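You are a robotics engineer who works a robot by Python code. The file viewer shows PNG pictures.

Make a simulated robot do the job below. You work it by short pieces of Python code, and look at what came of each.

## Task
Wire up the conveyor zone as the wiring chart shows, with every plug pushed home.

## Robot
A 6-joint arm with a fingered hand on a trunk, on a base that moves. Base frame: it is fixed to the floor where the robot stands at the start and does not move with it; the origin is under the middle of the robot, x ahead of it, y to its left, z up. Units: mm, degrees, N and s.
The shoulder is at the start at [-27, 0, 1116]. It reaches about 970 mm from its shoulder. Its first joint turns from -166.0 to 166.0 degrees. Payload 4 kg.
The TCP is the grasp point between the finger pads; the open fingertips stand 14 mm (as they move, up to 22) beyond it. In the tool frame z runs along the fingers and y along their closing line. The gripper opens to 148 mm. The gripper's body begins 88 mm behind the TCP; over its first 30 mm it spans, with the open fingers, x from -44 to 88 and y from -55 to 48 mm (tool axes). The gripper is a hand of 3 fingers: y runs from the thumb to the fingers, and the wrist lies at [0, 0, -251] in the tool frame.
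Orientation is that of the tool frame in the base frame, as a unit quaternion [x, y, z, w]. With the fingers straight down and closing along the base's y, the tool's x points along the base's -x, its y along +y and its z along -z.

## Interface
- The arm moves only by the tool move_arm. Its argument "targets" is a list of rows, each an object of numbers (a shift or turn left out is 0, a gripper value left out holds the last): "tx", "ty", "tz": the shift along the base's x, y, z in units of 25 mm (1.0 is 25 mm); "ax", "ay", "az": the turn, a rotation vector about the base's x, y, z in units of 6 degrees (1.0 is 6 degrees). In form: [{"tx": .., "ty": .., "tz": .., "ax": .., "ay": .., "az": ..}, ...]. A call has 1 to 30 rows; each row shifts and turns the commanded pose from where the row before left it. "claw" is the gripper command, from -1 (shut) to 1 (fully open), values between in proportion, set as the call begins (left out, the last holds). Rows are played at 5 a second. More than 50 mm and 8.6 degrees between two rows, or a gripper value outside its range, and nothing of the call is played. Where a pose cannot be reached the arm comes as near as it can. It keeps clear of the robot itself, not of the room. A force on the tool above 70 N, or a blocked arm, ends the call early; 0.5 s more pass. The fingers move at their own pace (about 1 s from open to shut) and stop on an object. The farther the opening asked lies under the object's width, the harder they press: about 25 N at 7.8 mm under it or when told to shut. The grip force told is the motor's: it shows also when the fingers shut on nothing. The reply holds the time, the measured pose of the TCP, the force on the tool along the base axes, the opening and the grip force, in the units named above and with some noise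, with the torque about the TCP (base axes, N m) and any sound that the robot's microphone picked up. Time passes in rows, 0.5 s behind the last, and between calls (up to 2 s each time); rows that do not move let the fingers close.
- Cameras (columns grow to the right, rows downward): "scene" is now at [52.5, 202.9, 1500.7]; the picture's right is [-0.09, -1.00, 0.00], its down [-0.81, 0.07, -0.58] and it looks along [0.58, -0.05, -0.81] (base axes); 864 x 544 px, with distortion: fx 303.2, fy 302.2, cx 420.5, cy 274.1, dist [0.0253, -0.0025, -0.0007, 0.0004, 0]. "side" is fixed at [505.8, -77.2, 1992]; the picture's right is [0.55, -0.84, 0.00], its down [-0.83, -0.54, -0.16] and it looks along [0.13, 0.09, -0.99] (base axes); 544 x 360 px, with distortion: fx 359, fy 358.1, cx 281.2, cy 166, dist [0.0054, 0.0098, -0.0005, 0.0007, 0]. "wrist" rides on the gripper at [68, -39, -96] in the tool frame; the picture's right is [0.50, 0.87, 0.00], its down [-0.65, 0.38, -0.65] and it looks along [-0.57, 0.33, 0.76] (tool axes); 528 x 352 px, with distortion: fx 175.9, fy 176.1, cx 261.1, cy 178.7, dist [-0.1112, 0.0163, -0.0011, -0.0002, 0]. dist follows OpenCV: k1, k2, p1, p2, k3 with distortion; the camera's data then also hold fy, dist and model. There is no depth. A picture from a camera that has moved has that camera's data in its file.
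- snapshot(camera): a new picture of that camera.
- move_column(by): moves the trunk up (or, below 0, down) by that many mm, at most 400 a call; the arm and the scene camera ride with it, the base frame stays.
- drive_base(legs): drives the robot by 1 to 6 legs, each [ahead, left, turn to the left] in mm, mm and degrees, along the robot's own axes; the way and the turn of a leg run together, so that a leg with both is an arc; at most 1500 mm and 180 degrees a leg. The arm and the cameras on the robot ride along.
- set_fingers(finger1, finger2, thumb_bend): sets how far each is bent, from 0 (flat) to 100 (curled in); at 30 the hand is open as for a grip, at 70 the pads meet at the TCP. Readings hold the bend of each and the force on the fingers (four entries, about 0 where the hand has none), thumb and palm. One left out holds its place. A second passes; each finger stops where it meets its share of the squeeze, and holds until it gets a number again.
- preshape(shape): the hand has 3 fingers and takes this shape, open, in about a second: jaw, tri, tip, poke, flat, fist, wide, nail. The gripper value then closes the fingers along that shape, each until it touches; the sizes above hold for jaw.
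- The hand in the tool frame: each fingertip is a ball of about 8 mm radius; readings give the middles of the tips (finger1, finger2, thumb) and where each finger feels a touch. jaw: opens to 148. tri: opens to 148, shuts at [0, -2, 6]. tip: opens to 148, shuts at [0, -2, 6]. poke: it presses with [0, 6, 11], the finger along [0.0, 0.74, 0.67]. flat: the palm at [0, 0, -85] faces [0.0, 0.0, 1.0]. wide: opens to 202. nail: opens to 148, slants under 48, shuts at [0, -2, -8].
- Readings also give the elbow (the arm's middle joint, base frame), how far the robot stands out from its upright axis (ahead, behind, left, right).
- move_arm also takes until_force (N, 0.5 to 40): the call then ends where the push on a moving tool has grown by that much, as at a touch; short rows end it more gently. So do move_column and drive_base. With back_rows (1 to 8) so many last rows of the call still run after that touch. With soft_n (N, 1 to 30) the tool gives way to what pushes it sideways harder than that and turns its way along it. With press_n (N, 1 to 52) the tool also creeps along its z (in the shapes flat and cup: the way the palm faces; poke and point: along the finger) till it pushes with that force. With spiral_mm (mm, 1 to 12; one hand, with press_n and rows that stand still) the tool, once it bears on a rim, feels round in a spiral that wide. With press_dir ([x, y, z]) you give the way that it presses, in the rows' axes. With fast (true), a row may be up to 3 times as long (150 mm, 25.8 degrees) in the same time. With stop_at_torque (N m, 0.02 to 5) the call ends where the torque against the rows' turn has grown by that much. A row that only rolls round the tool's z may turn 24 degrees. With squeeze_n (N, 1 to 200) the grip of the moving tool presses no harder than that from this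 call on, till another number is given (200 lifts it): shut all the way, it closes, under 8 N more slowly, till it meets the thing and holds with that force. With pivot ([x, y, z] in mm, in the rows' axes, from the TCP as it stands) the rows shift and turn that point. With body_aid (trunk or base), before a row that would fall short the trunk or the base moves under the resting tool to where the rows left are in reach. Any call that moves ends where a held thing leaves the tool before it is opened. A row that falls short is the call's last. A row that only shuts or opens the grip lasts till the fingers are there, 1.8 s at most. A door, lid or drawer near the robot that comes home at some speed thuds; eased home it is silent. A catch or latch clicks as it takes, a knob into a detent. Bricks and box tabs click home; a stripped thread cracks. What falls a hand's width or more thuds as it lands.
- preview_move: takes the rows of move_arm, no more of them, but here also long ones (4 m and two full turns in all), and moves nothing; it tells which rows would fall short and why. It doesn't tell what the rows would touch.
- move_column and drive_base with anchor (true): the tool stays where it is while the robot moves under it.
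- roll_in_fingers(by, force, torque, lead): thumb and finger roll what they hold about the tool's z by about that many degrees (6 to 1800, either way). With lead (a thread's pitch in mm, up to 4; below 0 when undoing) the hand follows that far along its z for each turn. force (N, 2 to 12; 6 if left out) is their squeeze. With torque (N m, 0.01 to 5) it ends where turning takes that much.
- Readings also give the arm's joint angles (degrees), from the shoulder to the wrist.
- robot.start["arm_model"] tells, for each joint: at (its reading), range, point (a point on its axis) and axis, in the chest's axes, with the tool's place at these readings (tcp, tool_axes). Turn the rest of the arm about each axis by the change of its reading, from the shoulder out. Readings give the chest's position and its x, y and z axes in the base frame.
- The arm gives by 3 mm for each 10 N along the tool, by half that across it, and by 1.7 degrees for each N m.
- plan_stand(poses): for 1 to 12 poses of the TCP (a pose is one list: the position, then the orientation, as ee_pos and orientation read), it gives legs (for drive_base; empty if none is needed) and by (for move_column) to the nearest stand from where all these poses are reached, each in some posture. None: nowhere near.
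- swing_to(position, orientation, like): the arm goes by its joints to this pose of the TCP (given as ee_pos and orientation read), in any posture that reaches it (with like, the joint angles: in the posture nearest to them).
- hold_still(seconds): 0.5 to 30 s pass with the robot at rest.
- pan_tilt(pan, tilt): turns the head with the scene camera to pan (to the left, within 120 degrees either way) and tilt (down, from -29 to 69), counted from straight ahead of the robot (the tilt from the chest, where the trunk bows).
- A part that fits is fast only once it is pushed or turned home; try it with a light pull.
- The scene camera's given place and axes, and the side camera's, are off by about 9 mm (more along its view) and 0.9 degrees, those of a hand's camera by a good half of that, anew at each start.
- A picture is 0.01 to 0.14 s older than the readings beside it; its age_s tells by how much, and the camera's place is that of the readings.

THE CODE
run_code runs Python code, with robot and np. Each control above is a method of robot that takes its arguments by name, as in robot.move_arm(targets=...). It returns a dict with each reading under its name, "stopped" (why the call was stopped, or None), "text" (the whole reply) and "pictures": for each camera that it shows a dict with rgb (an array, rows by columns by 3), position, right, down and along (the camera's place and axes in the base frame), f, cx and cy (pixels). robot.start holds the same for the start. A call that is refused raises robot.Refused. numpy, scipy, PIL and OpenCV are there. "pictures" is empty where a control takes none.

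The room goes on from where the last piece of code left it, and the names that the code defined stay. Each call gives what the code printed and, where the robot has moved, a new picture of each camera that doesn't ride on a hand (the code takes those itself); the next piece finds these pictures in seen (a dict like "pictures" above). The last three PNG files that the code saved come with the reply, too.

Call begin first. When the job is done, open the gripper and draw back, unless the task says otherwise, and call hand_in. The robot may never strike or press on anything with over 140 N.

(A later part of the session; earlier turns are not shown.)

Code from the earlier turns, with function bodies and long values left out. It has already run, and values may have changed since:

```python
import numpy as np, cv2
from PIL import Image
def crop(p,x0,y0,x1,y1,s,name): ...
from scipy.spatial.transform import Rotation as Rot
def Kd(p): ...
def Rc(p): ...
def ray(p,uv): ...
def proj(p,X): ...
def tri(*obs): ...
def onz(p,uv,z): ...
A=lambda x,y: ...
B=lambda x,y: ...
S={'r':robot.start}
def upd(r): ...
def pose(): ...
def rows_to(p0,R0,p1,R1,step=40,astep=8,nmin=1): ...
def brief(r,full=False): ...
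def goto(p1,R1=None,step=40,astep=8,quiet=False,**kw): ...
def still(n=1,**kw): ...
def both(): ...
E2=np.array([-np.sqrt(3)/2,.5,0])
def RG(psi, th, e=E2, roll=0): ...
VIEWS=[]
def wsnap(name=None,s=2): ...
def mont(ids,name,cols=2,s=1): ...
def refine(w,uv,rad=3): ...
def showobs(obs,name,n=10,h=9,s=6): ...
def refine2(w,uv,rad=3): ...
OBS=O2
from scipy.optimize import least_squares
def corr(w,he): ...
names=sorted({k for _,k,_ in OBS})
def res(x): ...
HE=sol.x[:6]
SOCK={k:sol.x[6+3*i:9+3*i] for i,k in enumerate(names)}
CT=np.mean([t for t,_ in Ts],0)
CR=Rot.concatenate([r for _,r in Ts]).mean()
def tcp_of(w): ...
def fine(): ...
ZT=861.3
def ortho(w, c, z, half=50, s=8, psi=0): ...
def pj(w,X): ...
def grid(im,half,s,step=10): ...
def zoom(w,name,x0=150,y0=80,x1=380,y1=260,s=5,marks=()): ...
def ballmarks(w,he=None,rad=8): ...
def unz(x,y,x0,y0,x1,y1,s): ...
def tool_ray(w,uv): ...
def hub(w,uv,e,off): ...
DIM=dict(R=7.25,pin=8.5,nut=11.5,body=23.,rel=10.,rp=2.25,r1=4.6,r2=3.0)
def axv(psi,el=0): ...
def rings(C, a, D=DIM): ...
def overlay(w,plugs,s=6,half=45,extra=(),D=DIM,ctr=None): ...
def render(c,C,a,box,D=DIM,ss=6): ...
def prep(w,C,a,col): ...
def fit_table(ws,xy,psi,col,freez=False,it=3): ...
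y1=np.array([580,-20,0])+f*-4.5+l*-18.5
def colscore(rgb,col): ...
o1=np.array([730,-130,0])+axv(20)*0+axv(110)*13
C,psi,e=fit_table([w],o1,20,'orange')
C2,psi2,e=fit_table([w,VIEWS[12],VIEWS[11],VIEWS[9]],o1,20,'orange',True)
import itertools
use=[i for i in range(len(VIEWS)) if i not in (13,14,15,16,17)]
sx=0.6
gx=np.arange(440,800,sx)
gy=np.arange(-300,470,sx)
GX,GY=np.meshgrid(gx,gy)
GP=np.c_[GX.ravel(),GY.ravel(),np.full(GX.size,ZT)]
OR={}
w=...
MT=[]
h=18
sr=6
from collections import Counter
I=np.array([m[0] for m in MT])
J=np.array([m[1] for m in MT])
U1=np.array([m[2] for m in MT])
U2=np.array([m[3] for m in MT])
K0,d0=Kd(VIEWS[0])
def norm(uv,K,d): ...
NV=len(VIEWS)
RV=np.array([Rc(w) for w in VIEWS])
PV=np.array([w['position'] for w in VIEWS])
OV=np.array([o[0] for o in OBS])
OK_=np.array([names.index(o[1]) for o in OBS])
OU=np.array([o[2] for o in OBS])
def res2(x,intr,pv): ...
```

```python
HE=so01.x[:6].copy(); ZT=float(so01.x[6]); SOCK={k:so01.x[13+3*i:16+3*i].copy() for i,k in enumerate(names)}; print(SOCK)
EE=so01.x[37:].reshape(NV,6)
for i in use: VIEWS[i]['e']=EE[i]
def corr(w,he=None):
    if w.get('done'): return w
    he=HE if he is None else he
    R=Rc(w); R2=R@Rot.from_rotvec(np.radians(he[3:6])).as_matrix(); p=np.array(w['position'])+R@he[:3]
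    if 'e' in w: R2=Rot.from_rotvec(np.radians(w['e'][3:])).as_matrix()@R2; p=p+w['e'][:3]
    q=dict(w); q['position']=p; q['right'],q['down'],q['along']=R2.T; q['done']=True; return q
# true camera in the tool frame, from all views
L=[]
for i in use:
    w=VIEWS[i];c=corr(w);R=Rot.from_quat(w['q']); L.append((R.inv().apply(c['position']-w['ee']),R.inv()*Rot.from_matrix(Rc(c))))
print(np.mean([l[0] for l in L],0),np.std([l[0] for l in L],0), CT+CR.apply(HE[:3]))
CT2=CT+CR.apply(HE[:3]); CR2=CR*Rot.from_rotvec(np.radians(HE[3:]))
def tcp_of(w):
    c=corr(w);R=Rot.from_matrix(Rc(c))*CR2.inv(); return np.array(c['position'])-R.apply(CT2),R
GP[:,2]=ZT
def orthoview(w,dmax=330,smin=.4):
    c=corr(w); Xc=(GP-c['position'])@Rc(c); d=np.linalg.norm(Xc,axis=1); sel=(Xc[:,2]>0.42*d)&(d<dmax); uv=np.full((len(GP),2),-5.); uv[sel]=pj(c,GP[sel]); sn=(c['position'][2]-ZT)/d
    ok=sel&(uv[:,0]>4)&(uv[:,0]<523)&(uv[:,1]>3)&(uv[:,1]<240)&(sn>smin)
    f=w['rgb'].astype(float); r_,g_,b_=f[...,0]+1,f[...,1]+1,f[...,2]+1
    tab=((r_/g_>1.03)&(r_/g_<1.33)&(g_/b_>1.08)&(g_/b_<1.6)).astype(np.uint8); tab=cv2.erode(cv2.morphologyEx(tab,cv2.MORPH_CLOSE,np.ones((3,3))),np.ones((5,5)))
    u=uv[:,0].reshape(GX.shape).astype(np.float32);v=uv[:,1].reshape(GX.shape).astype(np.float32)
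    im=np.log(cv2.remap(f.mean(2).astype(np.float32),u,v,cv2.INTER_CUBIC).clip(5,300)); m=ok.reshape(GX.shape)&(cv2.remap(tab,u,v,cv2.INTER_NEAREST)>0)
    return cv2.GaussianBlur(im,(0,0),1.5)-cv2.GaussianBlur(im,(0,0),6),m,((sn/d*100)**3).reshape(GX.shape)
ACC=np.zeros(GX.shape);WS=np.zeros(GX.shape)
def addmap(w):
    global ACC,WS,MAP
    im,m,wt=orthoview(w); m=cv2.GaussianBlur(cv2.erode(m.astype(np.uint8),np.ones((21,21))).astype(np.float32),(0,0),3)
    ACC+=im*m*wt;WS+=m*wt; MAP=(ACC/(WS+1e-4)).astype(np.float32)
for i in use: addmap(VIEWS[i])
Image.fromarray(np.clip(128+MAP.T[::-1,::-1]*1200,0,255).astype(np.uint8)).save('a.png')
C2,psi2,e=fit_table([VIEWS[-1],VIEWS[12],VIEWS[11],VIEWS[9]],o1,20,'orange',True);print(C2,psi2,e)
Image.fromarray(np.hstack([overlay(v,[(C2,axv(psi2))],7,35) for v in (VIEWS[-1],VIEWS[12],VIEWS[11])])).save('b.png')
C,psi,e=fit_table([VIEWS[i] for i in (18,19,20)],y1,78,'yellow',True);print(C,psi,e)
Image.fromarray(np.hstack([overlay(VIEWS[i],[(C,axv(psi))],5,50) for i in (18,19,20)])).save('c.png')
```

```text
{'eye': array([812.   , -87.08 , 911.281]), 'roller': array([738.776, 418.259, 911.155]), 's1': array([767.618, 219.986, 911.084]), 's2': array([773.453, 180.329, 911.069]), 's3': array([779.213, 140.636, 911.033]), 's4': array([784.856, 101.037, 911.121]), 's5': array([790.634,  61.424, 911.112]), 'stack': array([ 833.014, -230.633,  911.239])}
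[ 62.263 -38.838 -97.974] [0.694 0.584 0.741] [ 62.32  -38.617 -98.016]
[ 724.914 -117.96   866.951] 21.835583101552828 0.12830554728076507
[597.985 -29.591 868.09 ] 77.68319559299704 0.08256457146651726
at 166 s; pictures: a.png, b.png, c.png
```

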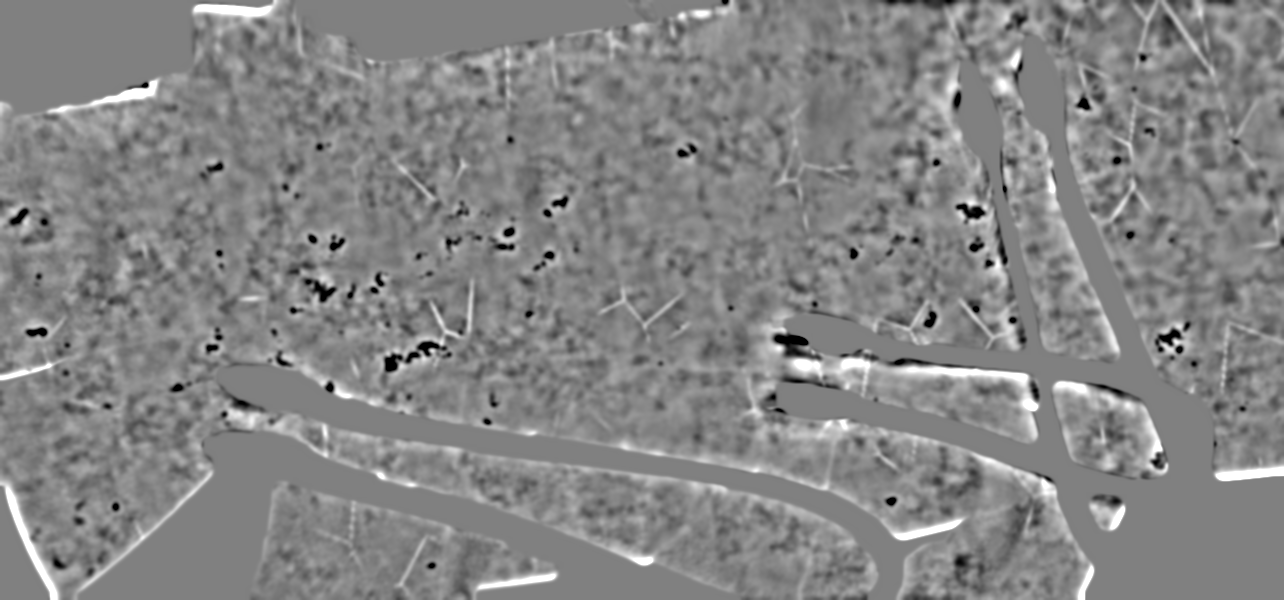

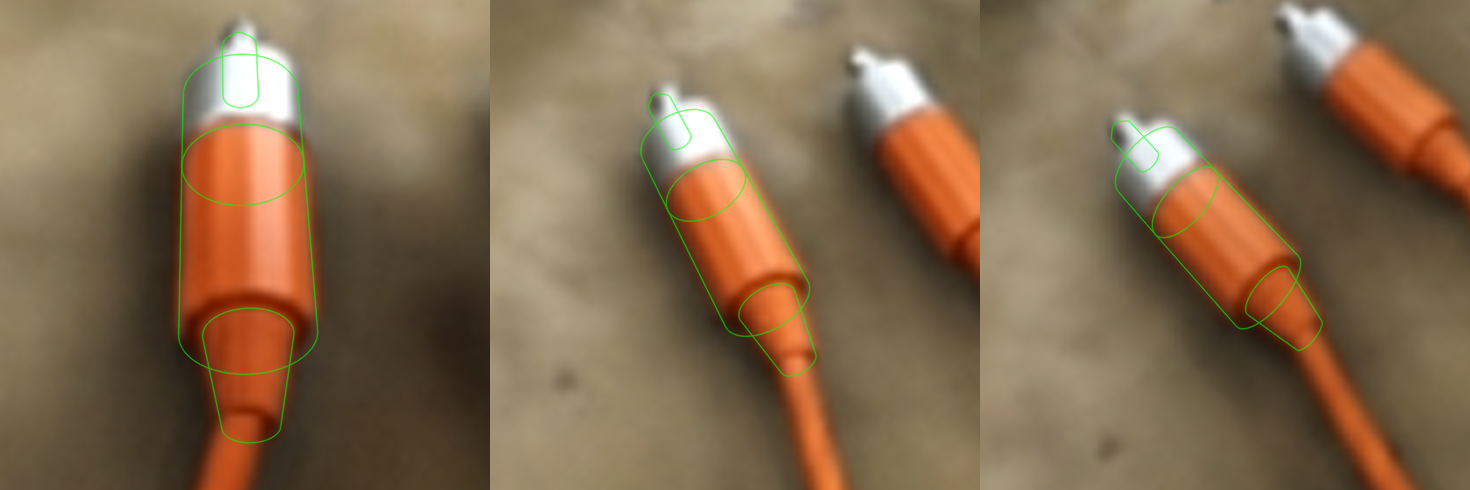

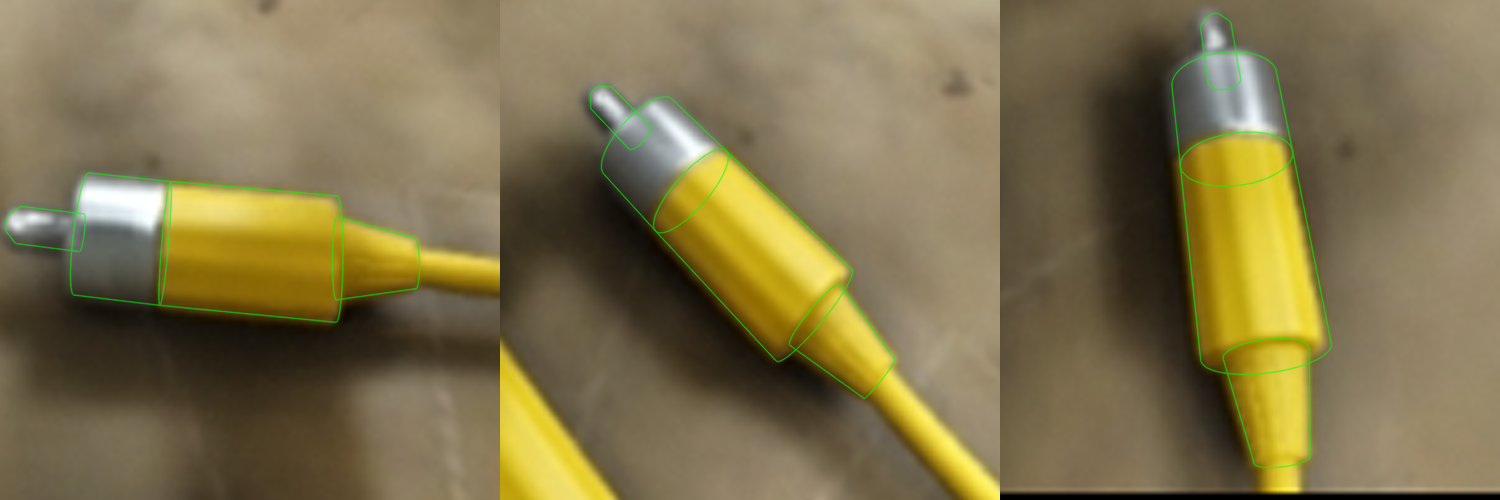

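```python
def colscore(rgb,col):
    f=rgb.astype(float); r,g,b=f[...,0],f[...,1],f[...,2]
    if col=='orange': return np.clip((r-g-38)/50,0,1)
    if col=='yellow': return np.clip((g-1.25*b-20)/60,0,1)
    if col=='blue': return np.clip((b-r-10)/60,0,1)
def localize(w,verbose=True,ret=False):
    w.pop('e',None); im,m,wt=orthoview(w,260,.3); m=(cv2.erode(m.astype(np.uint8),np.ones((41,41)))>0)&(cv2.erode((WS>.003).astype(np.uint8),np.ones((37,37)))>0)
    m[:30]=0;m[-30:]=0;m[:,:30]=0;m[:,-30:]=0; c=corr(w); X=[];U=[];h=18;sr=6
    ys,xs=np.nonzero(m[::15,::15])
    for y,x in zip(ys*15,xs*15):
        cc=cv2.matchTemplate(im[y-h-sr:y+h+sr+1,x-h-sr:x+h+sr+1],MAP[y-h:y+h+1,x-h:x+h+1],cv2.TM_CCOEFF_NORMED)
        b,a=np.unravel_index(cc.argmax(),cc.shape)
        if cc[b,a]<.8 or min(a,b)==0 or max(a,b)==2*sr: continue
        da=.5*(cc[b,a-1]-cc[b,a+1])/(cc[b,a-1]-2*cc[b,a]+cc[b,a+1]); db=.5*(cc[b-1,a]-cc[b+1,a])/(cc[b-1,a]-2*cc[b,a]+cc[b+1,a])
        X1=np.array([gx[x],gy[y],ZT]); X.append(X1);U.append(pj(c,X1+[(a+da-sr)*sx,(b+db-sr)*sx,0])[0])
    X=np.array(X).reshape(-1,3);U=np.array(U).reshape(-1,2)
    def f(e):
        q=dict(w);q['e']=e; return np.concatenate([((pj(corr(q),X)-U)/.4).ravel(),e/[.6,.6,.6,.1,.1,.1]])
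    so=least_squares(f,np.zeros(6),loss='soft_l1'); w['e']=so.x; w['n']=len(X)
    if verbose: print('loc n',len(X),'e',so.x.round(2),'res',round(float(np.median(abs(so.fun)))*.4,2))
    return w
def look(name=None,verbose=True):
    w=localize(wsnap(),verbose)
    if name: Image.fromarray(w['rgb'][::-1,::-1]).resize((1056,704),Image.BICUBIC).save(name)
    return w
C2,psi2,e=fit_table([VIEWS[-1],VIEWS[12],VIEWS[11],VIEWS[9]],o1,20,'orange',True);print(C2,psi2,e)
C2,psi2,e=fit_table([VIEWS[-1]],o1,20,'orange');print(C2,psi2,e)
PT=-E2*8.5+np.array([0,0,6.]); TH=26
def rel(d,rv=(0,0,0),step=40,astep=8,nmin=1,quiet=False,**kw):
    rows=rows_to(np.zeros(3),Rot.identity(),np.array(d,float),Rot.from_rotvec(np.radians(rv)),step,astep,nmin)
    r=upd(robot.move_arm(targets=rows,**kw))
    if not quiet: brief(r)
    return r
def correct_to(w,p1,R1,**kw):
    p,R=tcp_of(w); return rel(np.array(p1)-p,np.degrees((R1*R.inv()).as_rotvec()),**kw)
r=upd(robot.set_fingers(finger1=59))
def over(C,psi,h,side=3.5,fwd=2,th=None):
    R=RG(psi,TH if th is None else th); return np.array([C[0],C[1],ZT+8+h])+axv(psi)*fwd-axv(psi+90)*side-R.apply(PT),R
goto(*over(C2,psi2,18)); w=look('w.png')
C,psi,e=fit_table([w],C2,psi2,'orange');print(C,psi,e, tcp_of(w)[0],over(C,psi,18)[0])
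Image.fromarray(overlay(w,[(C,axv(psi))],8,55,[[tcp_of(w)[0]+tcp_of(w)[1].apply(t) for t in w['tips']]])).save('a.png')
```

```text
[ 725.523 -118.023  866.99 ] 21.31588937347442 0.122676626563257
[ 725.064 -118.025  868.278] 21.125676016085777 0.1425896435705624
t 167.6 pos [732.8, -118.3, 895.6] q [0.076, 0.971, 0.099, 0.202] F [-0.4, -0.4, -0.5] T [-0.02, -0.04, -0.02] w 23.8 gf 0.1 stop None
loc n 148 e [ 0.37  0.03 -1.19 -0.03 -0.07 -0.03] res 0.14
[ 725.623 -117.553  868.278] 21.785722070586388 0.4102829131969653 [ 734.326 -120.237  895.985] [ 733.431 -118.201  896.147]
at 168 s; pictures: scene, side, w.png, a.png
```

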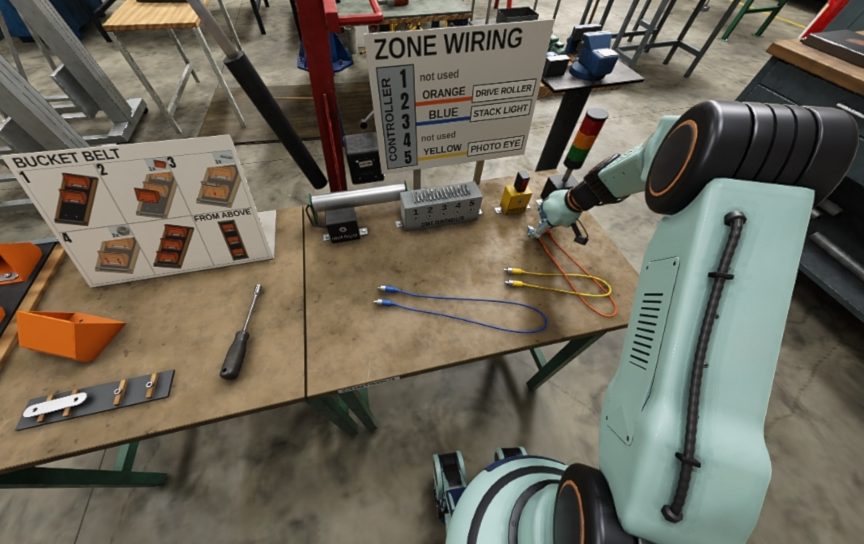

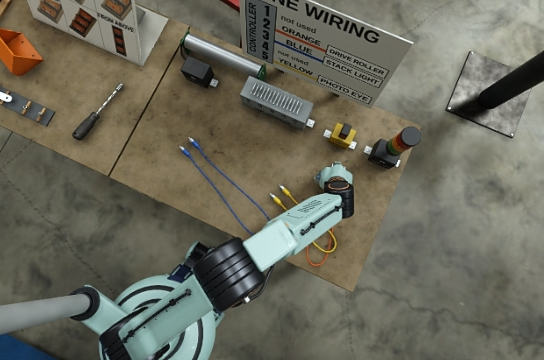

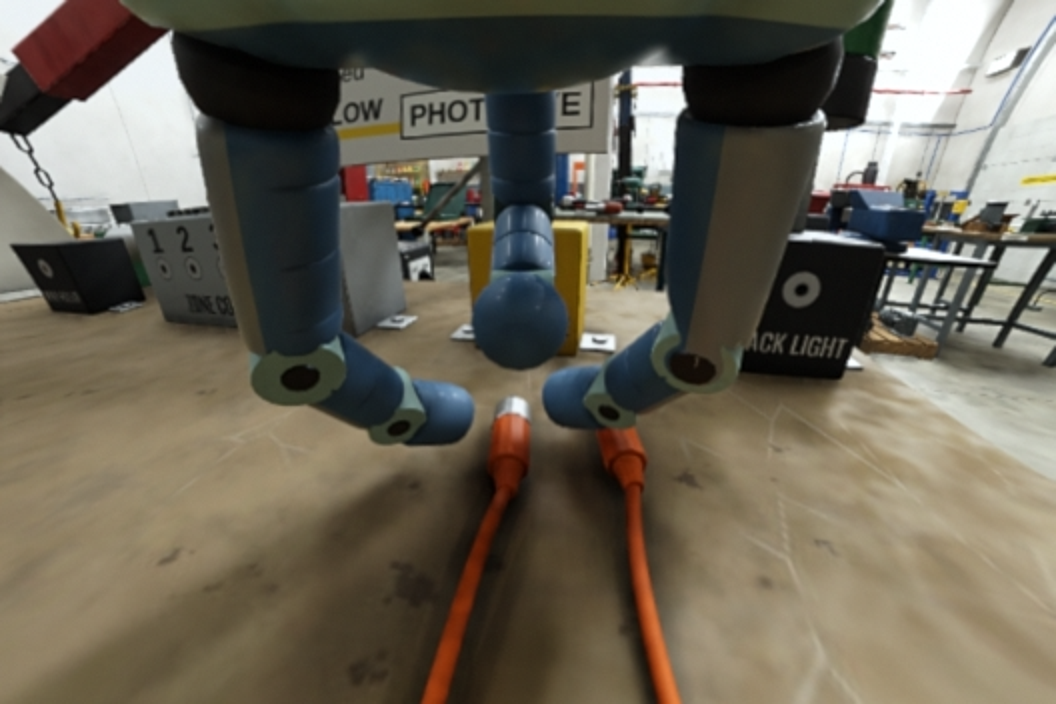

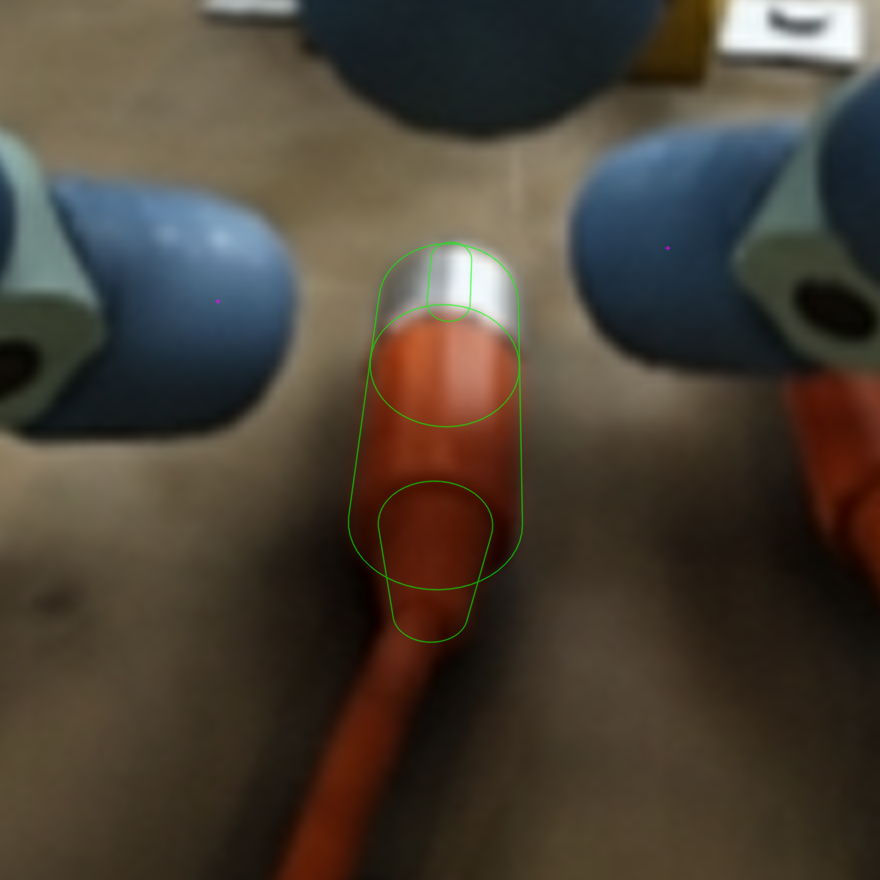

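```python
C0=(C+C2)/2; psi0=21.3
correct_to(w,*over(C0,psi0,4,side=3),step=4)
w=look(); print(tcp_of(w)[0],over(C0,psi0,4,side=3)[0],S['r']['finger forces'])
correct_to(w,*over(C0,psi0,3,side=1.5),step=2)
r=upd(robot.set_fingers(finger1=63)); brief(r,True)
r=rel([0,0,-6],step=1,until_force=1.5); brief(r,True)
w=look('w.png'); p,R=tcp_of(w); print(p,p+R.apply(w['tips']))
Image.fromarray(overlay(w,[(C0,axv(psi0))],8,55,[p+R.apply(w['tips'])])).save('a.png')
```

```text
t 169.2 pos [733.2, -115.9, 880.9] q [0.076, 0.972, 0.098, 0.202] F [0.4, -0.2, -0.2] T [-0.01, -0.02, -0.04] w 23.8 gf 0.1 stop None
loc n 124 e [-0.12 -0.18 -0.73  0.01 -0.01 -0.01] res 0.14
[ 733.199 -117.759  881.697] [ 732.964 -118.038  882.147] [0.0, 0.1, 0.1, 0.1, 0.0, 0.0]
t 170.2 pos [731.6, -116.7, 883.4] q [0.07, 0.972, 0.095, 0.202] F [-0.1, -0.2, 0.0] T [0.01, 0.01, 0.02] w 23.8 gf 0.1 stop None
t 171.1 pos [731.6, -116.7, 883.3] q [0.071, 0.972, 0.095, 0.202] F [-0.2, -0.5, -0.2] T [-0.02, -0.01, -0.04] w 17.4 gf 0.0 stop None
   bend [63.0, 100.0, 35.0] ff [0.1, 0.0, 0.0, 0.0, 0.0, 0.0] tips [[18.0, 12.1, 5.9], [18.0, -11.1, -45.1], [-0.3, -16.7, 6.1]] J [22.1, 42.2, 0.0, 86.2, 41.7, 31.2, -136.9]
t 172.6 pos [732.0, -117.0, 879.0] q [0.071, 0.972, 0.095, 0.202] F [0.9, 1.0, 1.8] T [0.02, -0.01, 0.01] w 16.5 gf 1.3 stop stopped in row 5: the force on the tool changed by as much as was asked; the commanded pose now lies on the row's line, as far along as the tool got
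t 172.6 pos [732.0, -117.0, 879.0] q [0.071, 0.972, 0.095, 0.202] F [0.9, 1.0, 1.8] T [0.02, -0.01, 0.01] w 16.5 gf 1.3 stop stopped in row 5: the force on the tool changed by as much as was asked; the commanded pose now lies on the row's line, as far along as the tool got
   bend [63.0, 100.0, 35.0] ff [1.8, 0.1, 0.0, 0.0, 0.0, 0.0] tips [[18.1, 10.1, 5.4], [18.0, -11.1, -45.1], [-0.3, -16.7, 6.1]] J [22.1, 42.5, 0.0, 86.2, 42.1, 30.9, -137.3]
loc n 135 e [ 0.42 -0.23 -0.18 -0.08 -0.03 -0.06] res 0.12
[ 731.767 -117.1    879.606] [[ 718.531 -103.236  870.046]
 [ 695.984 -131.766  911.001]
 [ 732.85  -132.423  870.651]]
at 173 s; pictures: scene, side, w.png, a.png
```

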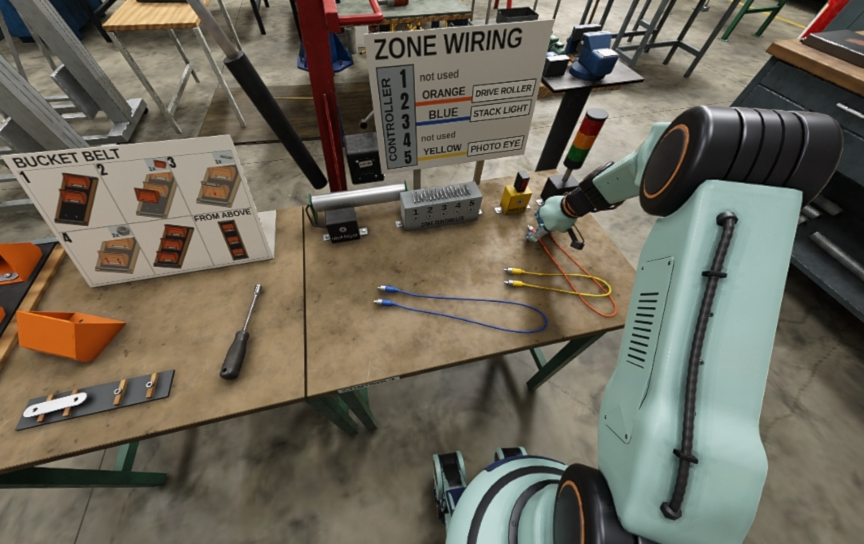

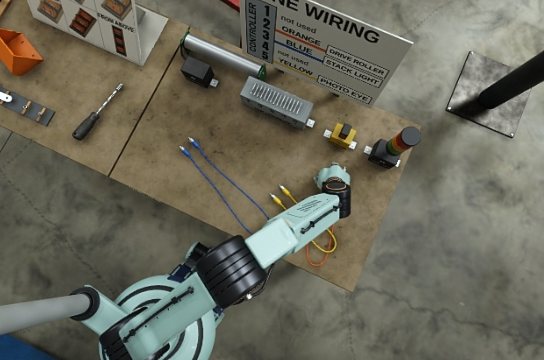

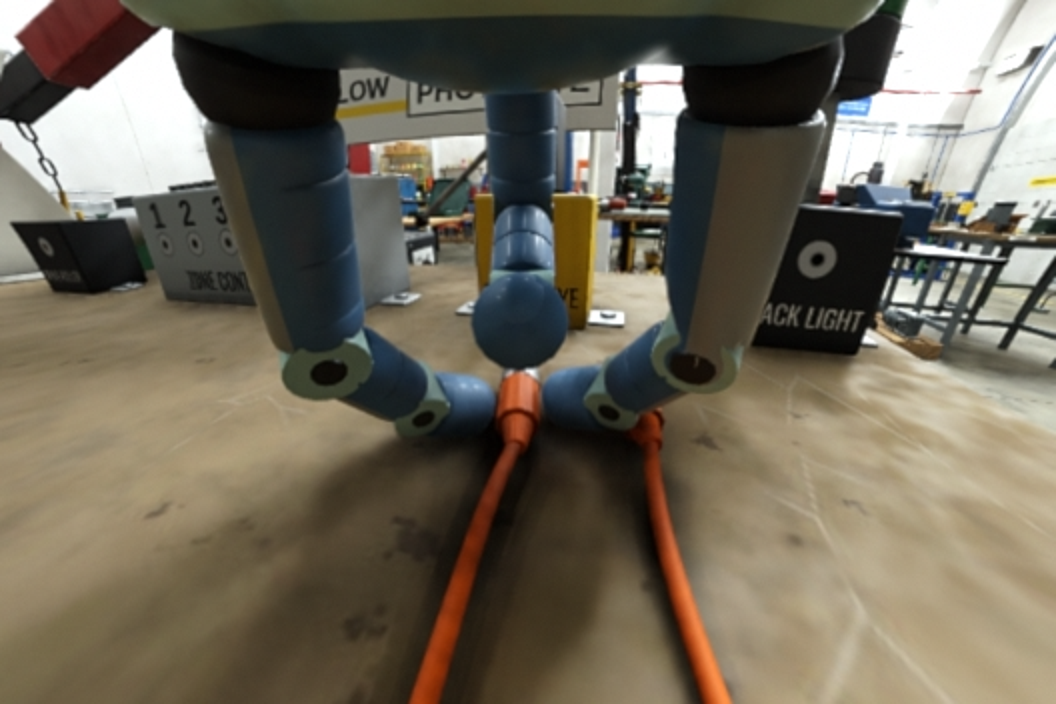

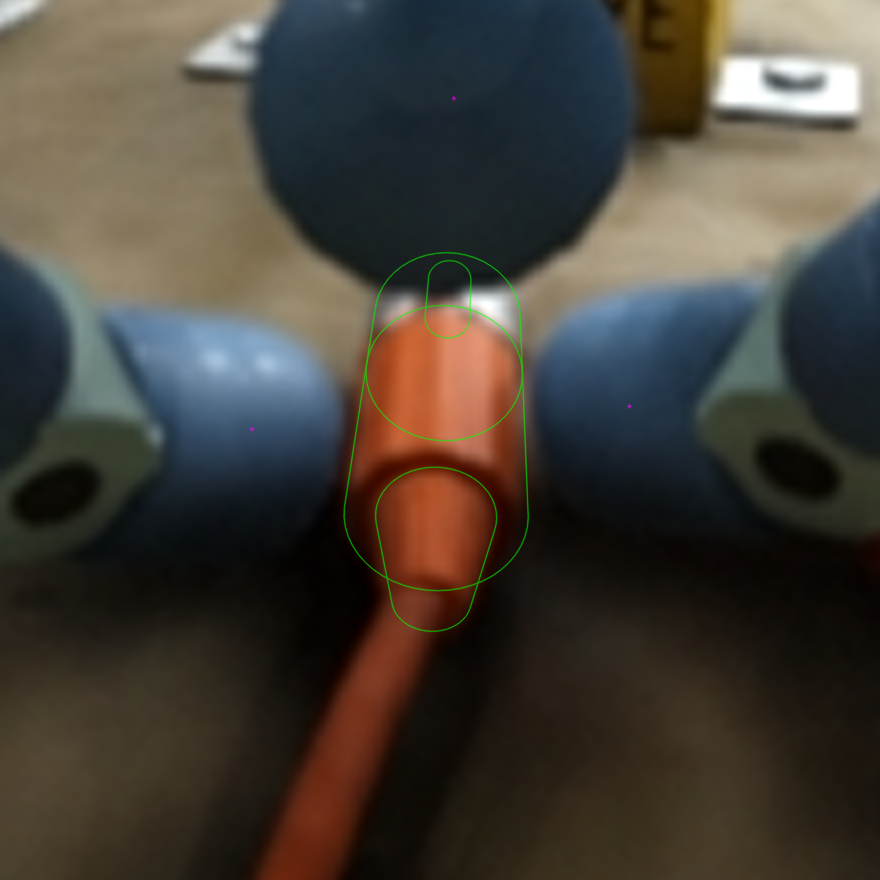

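```python
r=upd(robot.set_fingers(finger1=72)); brief(r,True)
r=upd(robot.hold_still(seconds=1)); brief(r,True); print(r['text'])
w=look('w.png'); p,R=tcp_of(w); print(p,p+R.apply(w['tips']))
Image.fromarray(overlay(w,[(C0,axv(psi0))],8,55,[p+R.apply(w['tips'])])).save('a.png')
```

```text
t 174.2 pos [732.5, -114.5, 879.1] q [0.071, 0.972, 0.095, 0.202] F [-0.7, 0.1, 1.2] T [-0.01, -0.02, 0.02] w 11.4 gf 2.1 stop None
   bend [67.0, 100.0, 35.0] ff [2.5, 0.0, 0.0, 0.0, 1.7, 0.1] tips [[8.7, 7.5, 7.5], [18.0, -11.1, -45.1], [-0.9, -16.8, 6.2]] J [22.1, 42.4, 0.0, 86.3, 42.1, 30.9, -137.3]
t 175.3 pos [732.4, -114.5, 879.2] q [0.071, 0.972, 0.095, 0.202] F [-0.1, 0.0, 2.0] T [-0.01, -0.01, 0.03] w 11.2 gf 2.0 stop None
   bend [67.0, 100.0, 35.0] ff [2.7, 0.0, 0.0, 0.0, 1.8, 0.1] tips [[9.2, 7.2, 9.3], [18.0, -11.1, -45.1], [-0.9, -16.8, 6.2]] J [22.1, 42.4, 0.0, 86.3, 42.1, 30.9, -137.3]
time_s: 175.3
ee_pos: [732.4, -114.5, 879.2]
orientation: [0.071, 0.972, 0.095, 0.202]
contact_force: [-0.1, 0.0, 2.0]
mean force: [-0.68, 0.36, 1.8]
torque: [-0.01, -0.01, 0.03]
gripper_width: 11.2
gripper_force: 2.0
shape: fingers
bend: [67.0, 100.0, 35.0]
finger forces: [2.7, 0.0, 0.0, 0.0, 1.8, 0.1]
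fingertips: [[9.2, 7.2, 9.3], [18.0, -11.1, -45.1], [-0.9, -16.8, 6.2]]
touch: [[7.4, 2.2, 10.5], -, [2.7, -11.6, 8.1]]
joint angles: [22.1, 42.4, 0.0, 86.3, 42.1, 30.9, -137.3]
elbow: [387.0, -45.5, 1326.2]
trunk travel left (down, up): [-267.0, 50.0]
robot x, y, heading: [122.4, 59.0, -0.1]
stands out: [635.0, 284.0, 341.0, 275.0]
chest position: [63.9, 60.9, 1119.0]
chest axes: [[0.9901, -0.0001, -0.1404], [0.0001, 1.0, -0.0001], [0.1404, 0.0, 0.9901]]
head pan, tilt: [-5.0, 54.5]
loc n 156 e [ 0.29 -0.24 -0.14 -0.09 -0.01 -0.06] res 0.1
[ 731.7   -116.689  879.099] [[ 727.835 -106.611  868.781]
 [ 695.933 -131.362  910.511]
 [ 733.362 -132.202  870.264]]
at 176 s; pictures: scene, side, w.png, a.png
```

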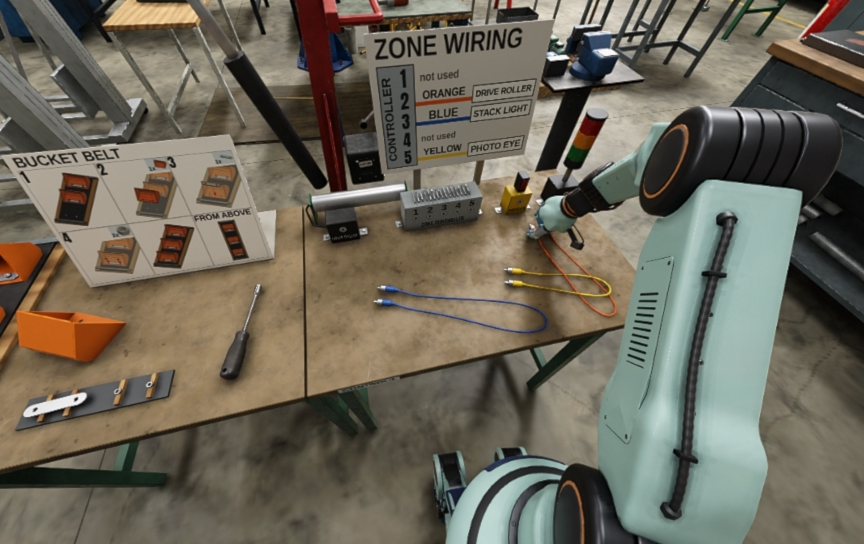

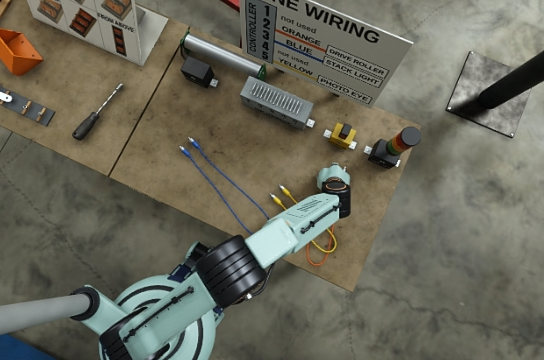

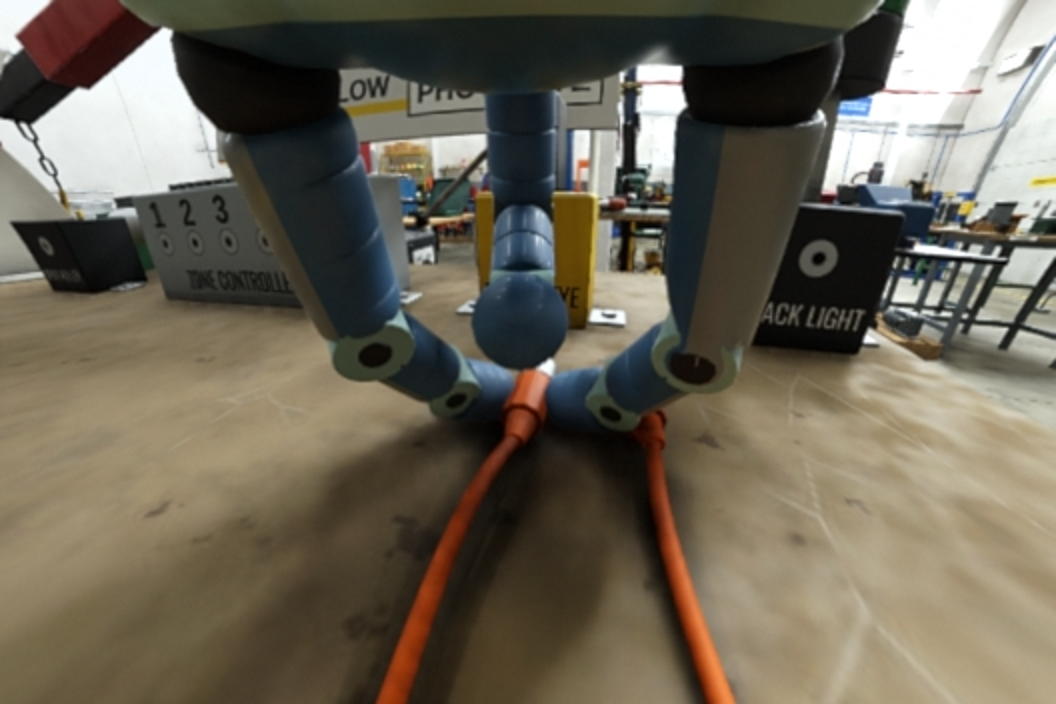

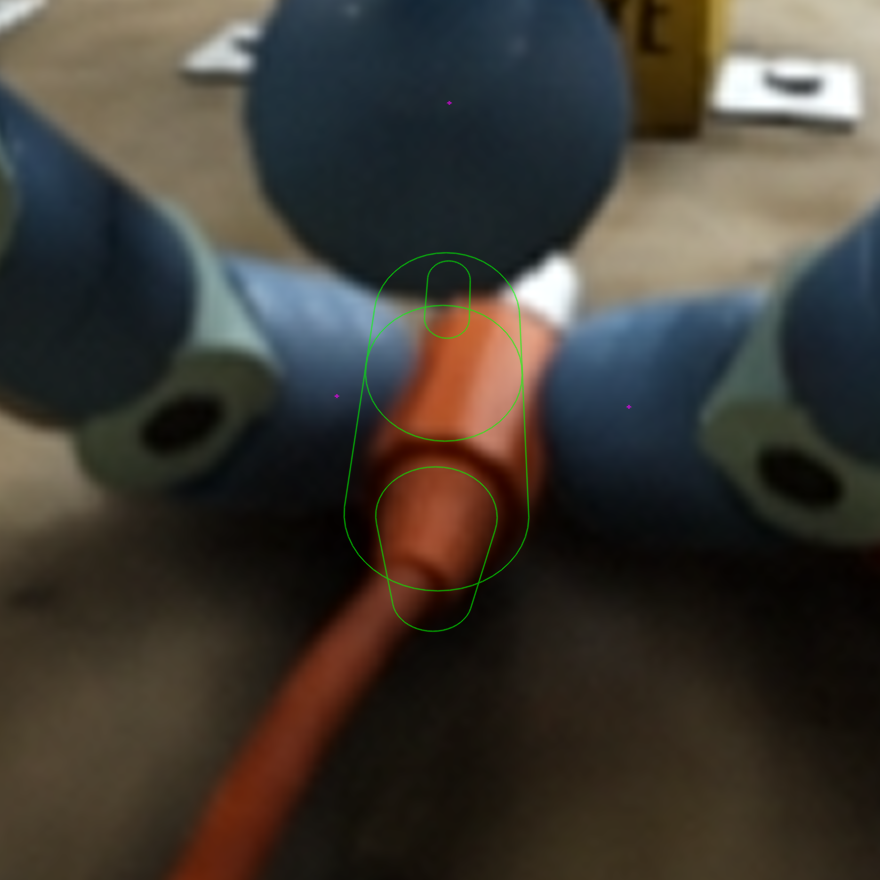

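```python
ims=[]
for b in [75,80]:
    r=upd(robot.set_fingers(finger1=b)); brief(r,True); print([l for l in r['text'].split('\n') if l.startswith('touch')])
    w=look(); p,R=tcp_of(w); ims.append(overlay(w,[(C0,axv(psi0))],5,60,[p+R.apply(w['tips'])]))
Image.fromarray(np.hstack(ims)).save('a.png')
```

```text
t 176.7 pos [732.5, -114.5, 879.0] q [0.071, 0.972, 0.094, 0.202] F [0.0, 0.3, 1.6] T [-0.01, -0.03, -0.01] w 10.1 gf 4.0 stop None
   bend [69.0, 100.0, 35.0] ff [3.4, 0.0, 0.0, 0.1, 4.9, 0.1] tips [[7.3, 5.8, 6.8], [18.0, -11.1, -45.1], [-0.4, -17.7, 7.5]] J [22.1, 42.4, 0.0, 86.3, 42.0, 30.9, -137.2]
['touch: [[5.9, 0.5, 8.3], -, [3.4, -13.2, 10.4]]']
loc n 160 e [ 0.51  0.07 -0.12 -0.03 -0.03 -0.06] res 0.11
t 178.1 pos [732.5, -114.4, 879.2] q [0.071, 0.972, 0.094, 0.202] F [-0.2, 0.7, 2.0] T [-0.04, 0.02, 0.0] w 9.9 gf 5.1 stop None
   bend [71.0, 100.0, 35.0] ff [4.4, 0.0, 0.0, 0.0, 6.1, 0.1] tips [[4.2, 6.5, 5.6], [18.0, -11.1, -45.1], [-0.4, -17.7, 7.5]] J [22.1, 42.4, 0.0, 86.3, 42.1, 30.9, -137.3]
['touch: [[3.2, 1.0, 7.5], -, [1.9, -13.9, 10.1]]']
loc n 163 e [ 0.6   0.08 -0.07 -0.02 -0.05 -0.06] res 0.09
at 179 s; pictures: scene, side, a.png
```

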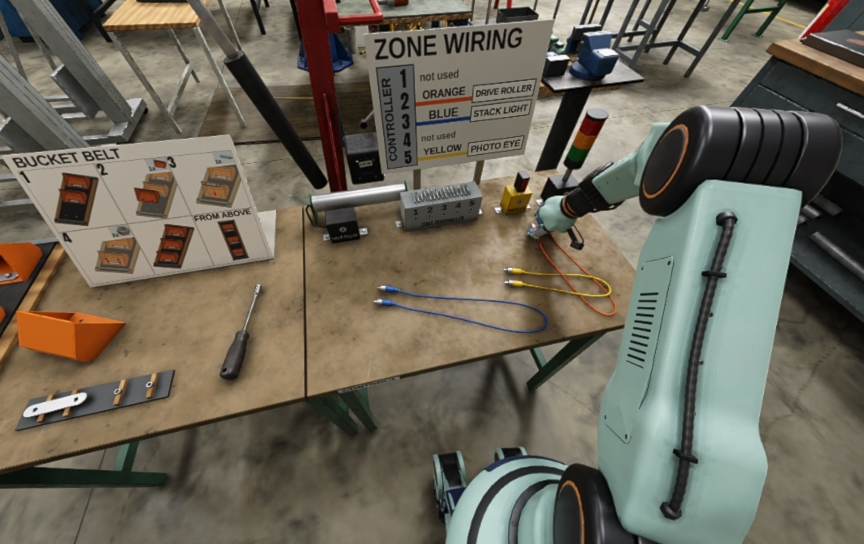

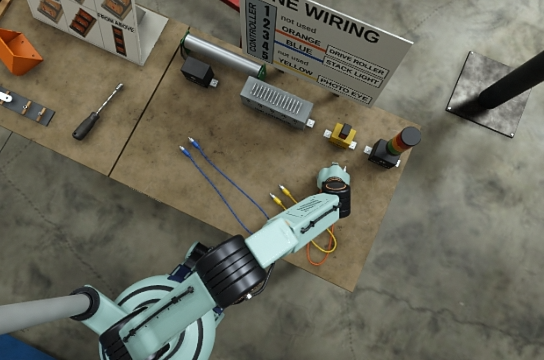

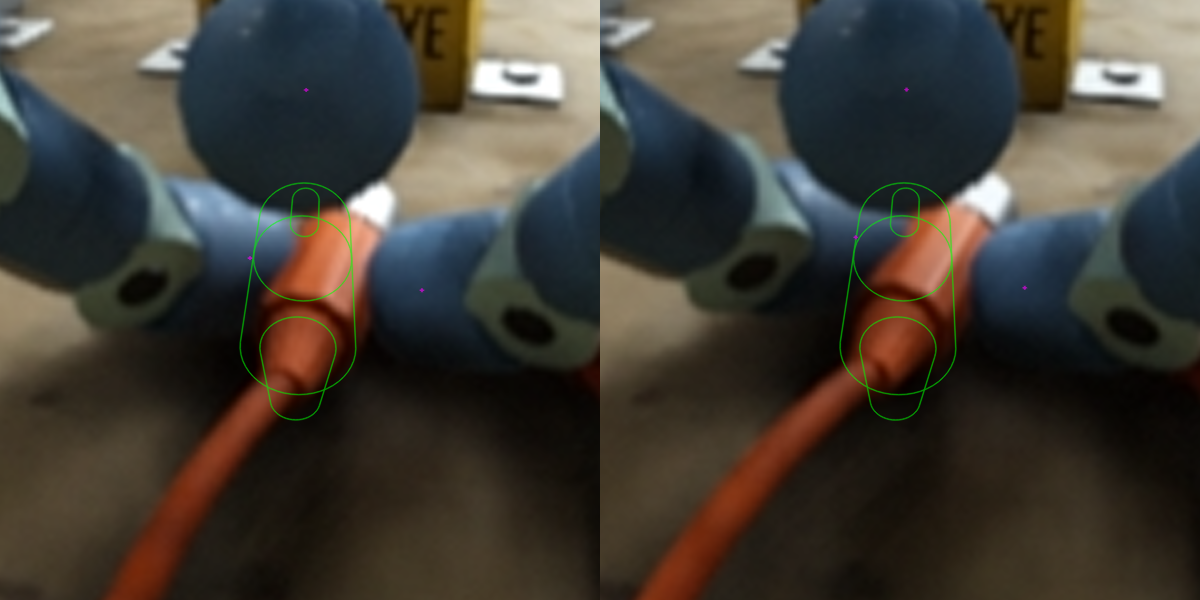

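```python
def touch(r): return [l for l in r['text'].split('\n') if l.startswith('touch')]
ims=[]
for b in [80,80,90,100]:
    r=upd(robot.set_fingers(finger1=b)); brief(r,True); print(touch(r))
    if b>80:
        w=look(); p,R=tcp_of(w); ims.append(overlay(w,[(C0,axv(psi0))],5,60,[p+R.apply(w['tips'])]))
Image.fromarray(np.hstack(ims)).save('a.png')
```

```text
t 179.6 pos [732.5, -114.5, 879.3] q [0.071, 0.972, 0.094, 0.202] F [-0.1, 1.0, 1.6] T [-0.03, 0.03, -0.04] w 9.7 gf 5.7 stop None
   bend [72.0, 100.0, 35.0] ff [4.6, 0.0, 0.1, 0.0, 7.0, 0.0] tips [[1.1, 4.8, 2.6], [18.0, -11.1, -45.1], [0.4, -18.7, 7.5]] J [22.1, 42.4, 0.0, 86.3, 42.0, 30.9, -137.3]
['touch: [[1.5, -0.2, 4.5], -, [1.3, -14.9, 9.5]]']
t 180.5 pos [732.5, -114.4, 879.4] q [0.071, 0.972, 0.094, 0.202] F [0.1, 0.7, 2.6] T [-0.03, 0.03, 0.01] w 9.8 gf 8.0 stop None
   bend [74.0, 100.0, 35.0] ff [6.4, 0.1, 0.1, 0.0, 9.3, 0.0] tips [[-1.5, 5.6, -0.5], [18.0, -11.1, -45.1], [0.4, -18.7, 7.5]] J [22.1, 42.4, 0.0, 86.3, 42.0, 30.9, -137.3]
['touch: [[-1.7, 0.0, 5.0], -, [1.4, -15.0, 9.0]]']
t 181.4 pos [731.1, -116.8, 878.9] q [0.071, 0.972, 0.095, 0.202] F [0.6, -0.4, -1.0] T [0.01, -0.01, -0.01] w 1.8 gf 0.0 stop None
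   bend [80.0, 100.0, 67.0] ff [0.0, 0.0, 0.0, 0.0, 0.0, 0.0] tips [[-7.5, -3.6, -6.3], [18.0, -11.1, -45.1], [-0.1, -13.8, 4.9]] J [22.1, 42.5, 0.0, 86.3, 42.1, 30.9, -137.3]
[]
loc n 164 e [ 0.56 -0.03 -0.09 -0.01 -0.04 -0.03] res 0.08
t 184.0 pos [731.2, -116.8, 879.1] q [0.071, 0.972, 0.095, 0.202] F [-0.6, 0.3, 0.4] T [0.0, 0.0, 0.01] w 16.1 gf 0.1 stop None
   bend [88.0, 100.0, 66.0] ff [0.1, 0.0, 0.0, 0.0, 0.1, 0.0] tips [[-15.0, -7.6, -22.1], [18.7, -12.5, -47.7], [-0.1, -13.8, 4.9]] J [22.1, 42.5, 0.0, 86.3, 42.1, 30.9, -137.3]
[]
loc n 156 e [ 0.54 -0.02 -0.1  -0.01 -0.03 -0.03] res 0.1
at 185 s; pictures: scene, side, a.png
```

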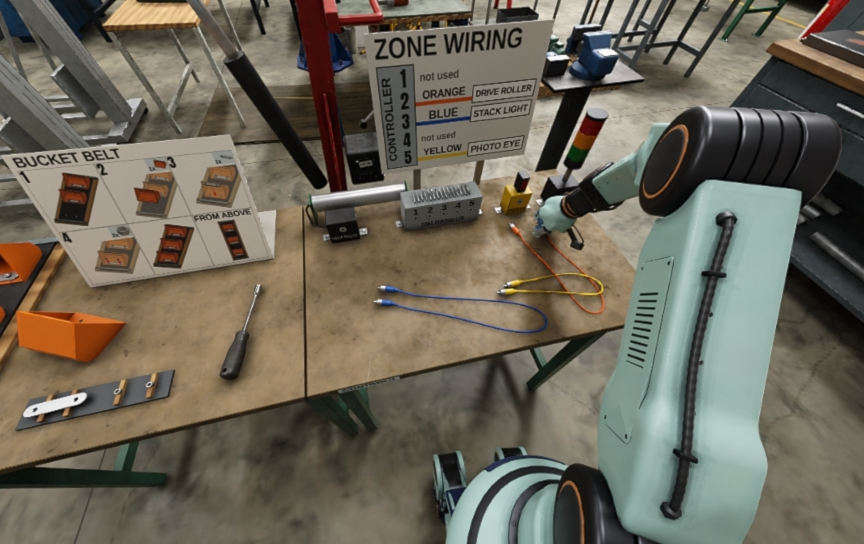

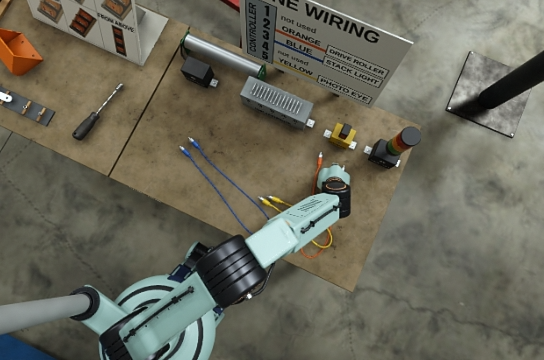

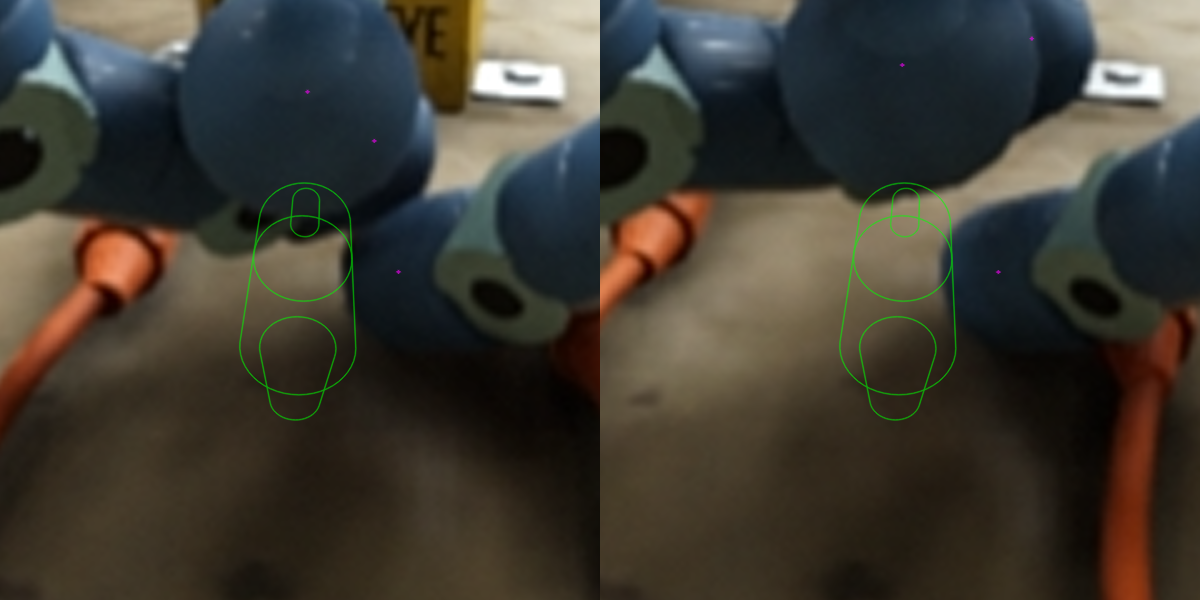

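```python
rel([0,0,40]); r=upd(robot.set_fingers(finger1=50)); r=upd(robot.preshape(shape='tip')) if False else r
goto([720,-80,950],RG(20,15)); r=upd(robot.set_fingers(finger1=50)); w=look('w.png')
Image.fromarray(grid(ortho(w,[720,-100],ZT+7.25,90,5,0),90,5)).save('b.png')
```

```text
t 188.0 pos [731.2, -116.0, 920.0] q [0.071, 0.972, 0.094, 0.202] F [-0.6, 1.0, -0.3] T [-0.02, 0.05, -0.02] w 19.2 gf 0.0 stop None
t 190.3 pos [719.8, -80.8, 950.6] q [0.088, 0.987, 0.057, 0.118] F [0.0, -0.7, 0.1] T [0.0, 0.02, 0.0] w 38.4 gf 0.1 stop None
loc n 166 e [-0.56 -0.46  0.07  0.01  0.   -0.02] res 0.06
at 192 s; pictures: scene, side, w.png, b.png
```

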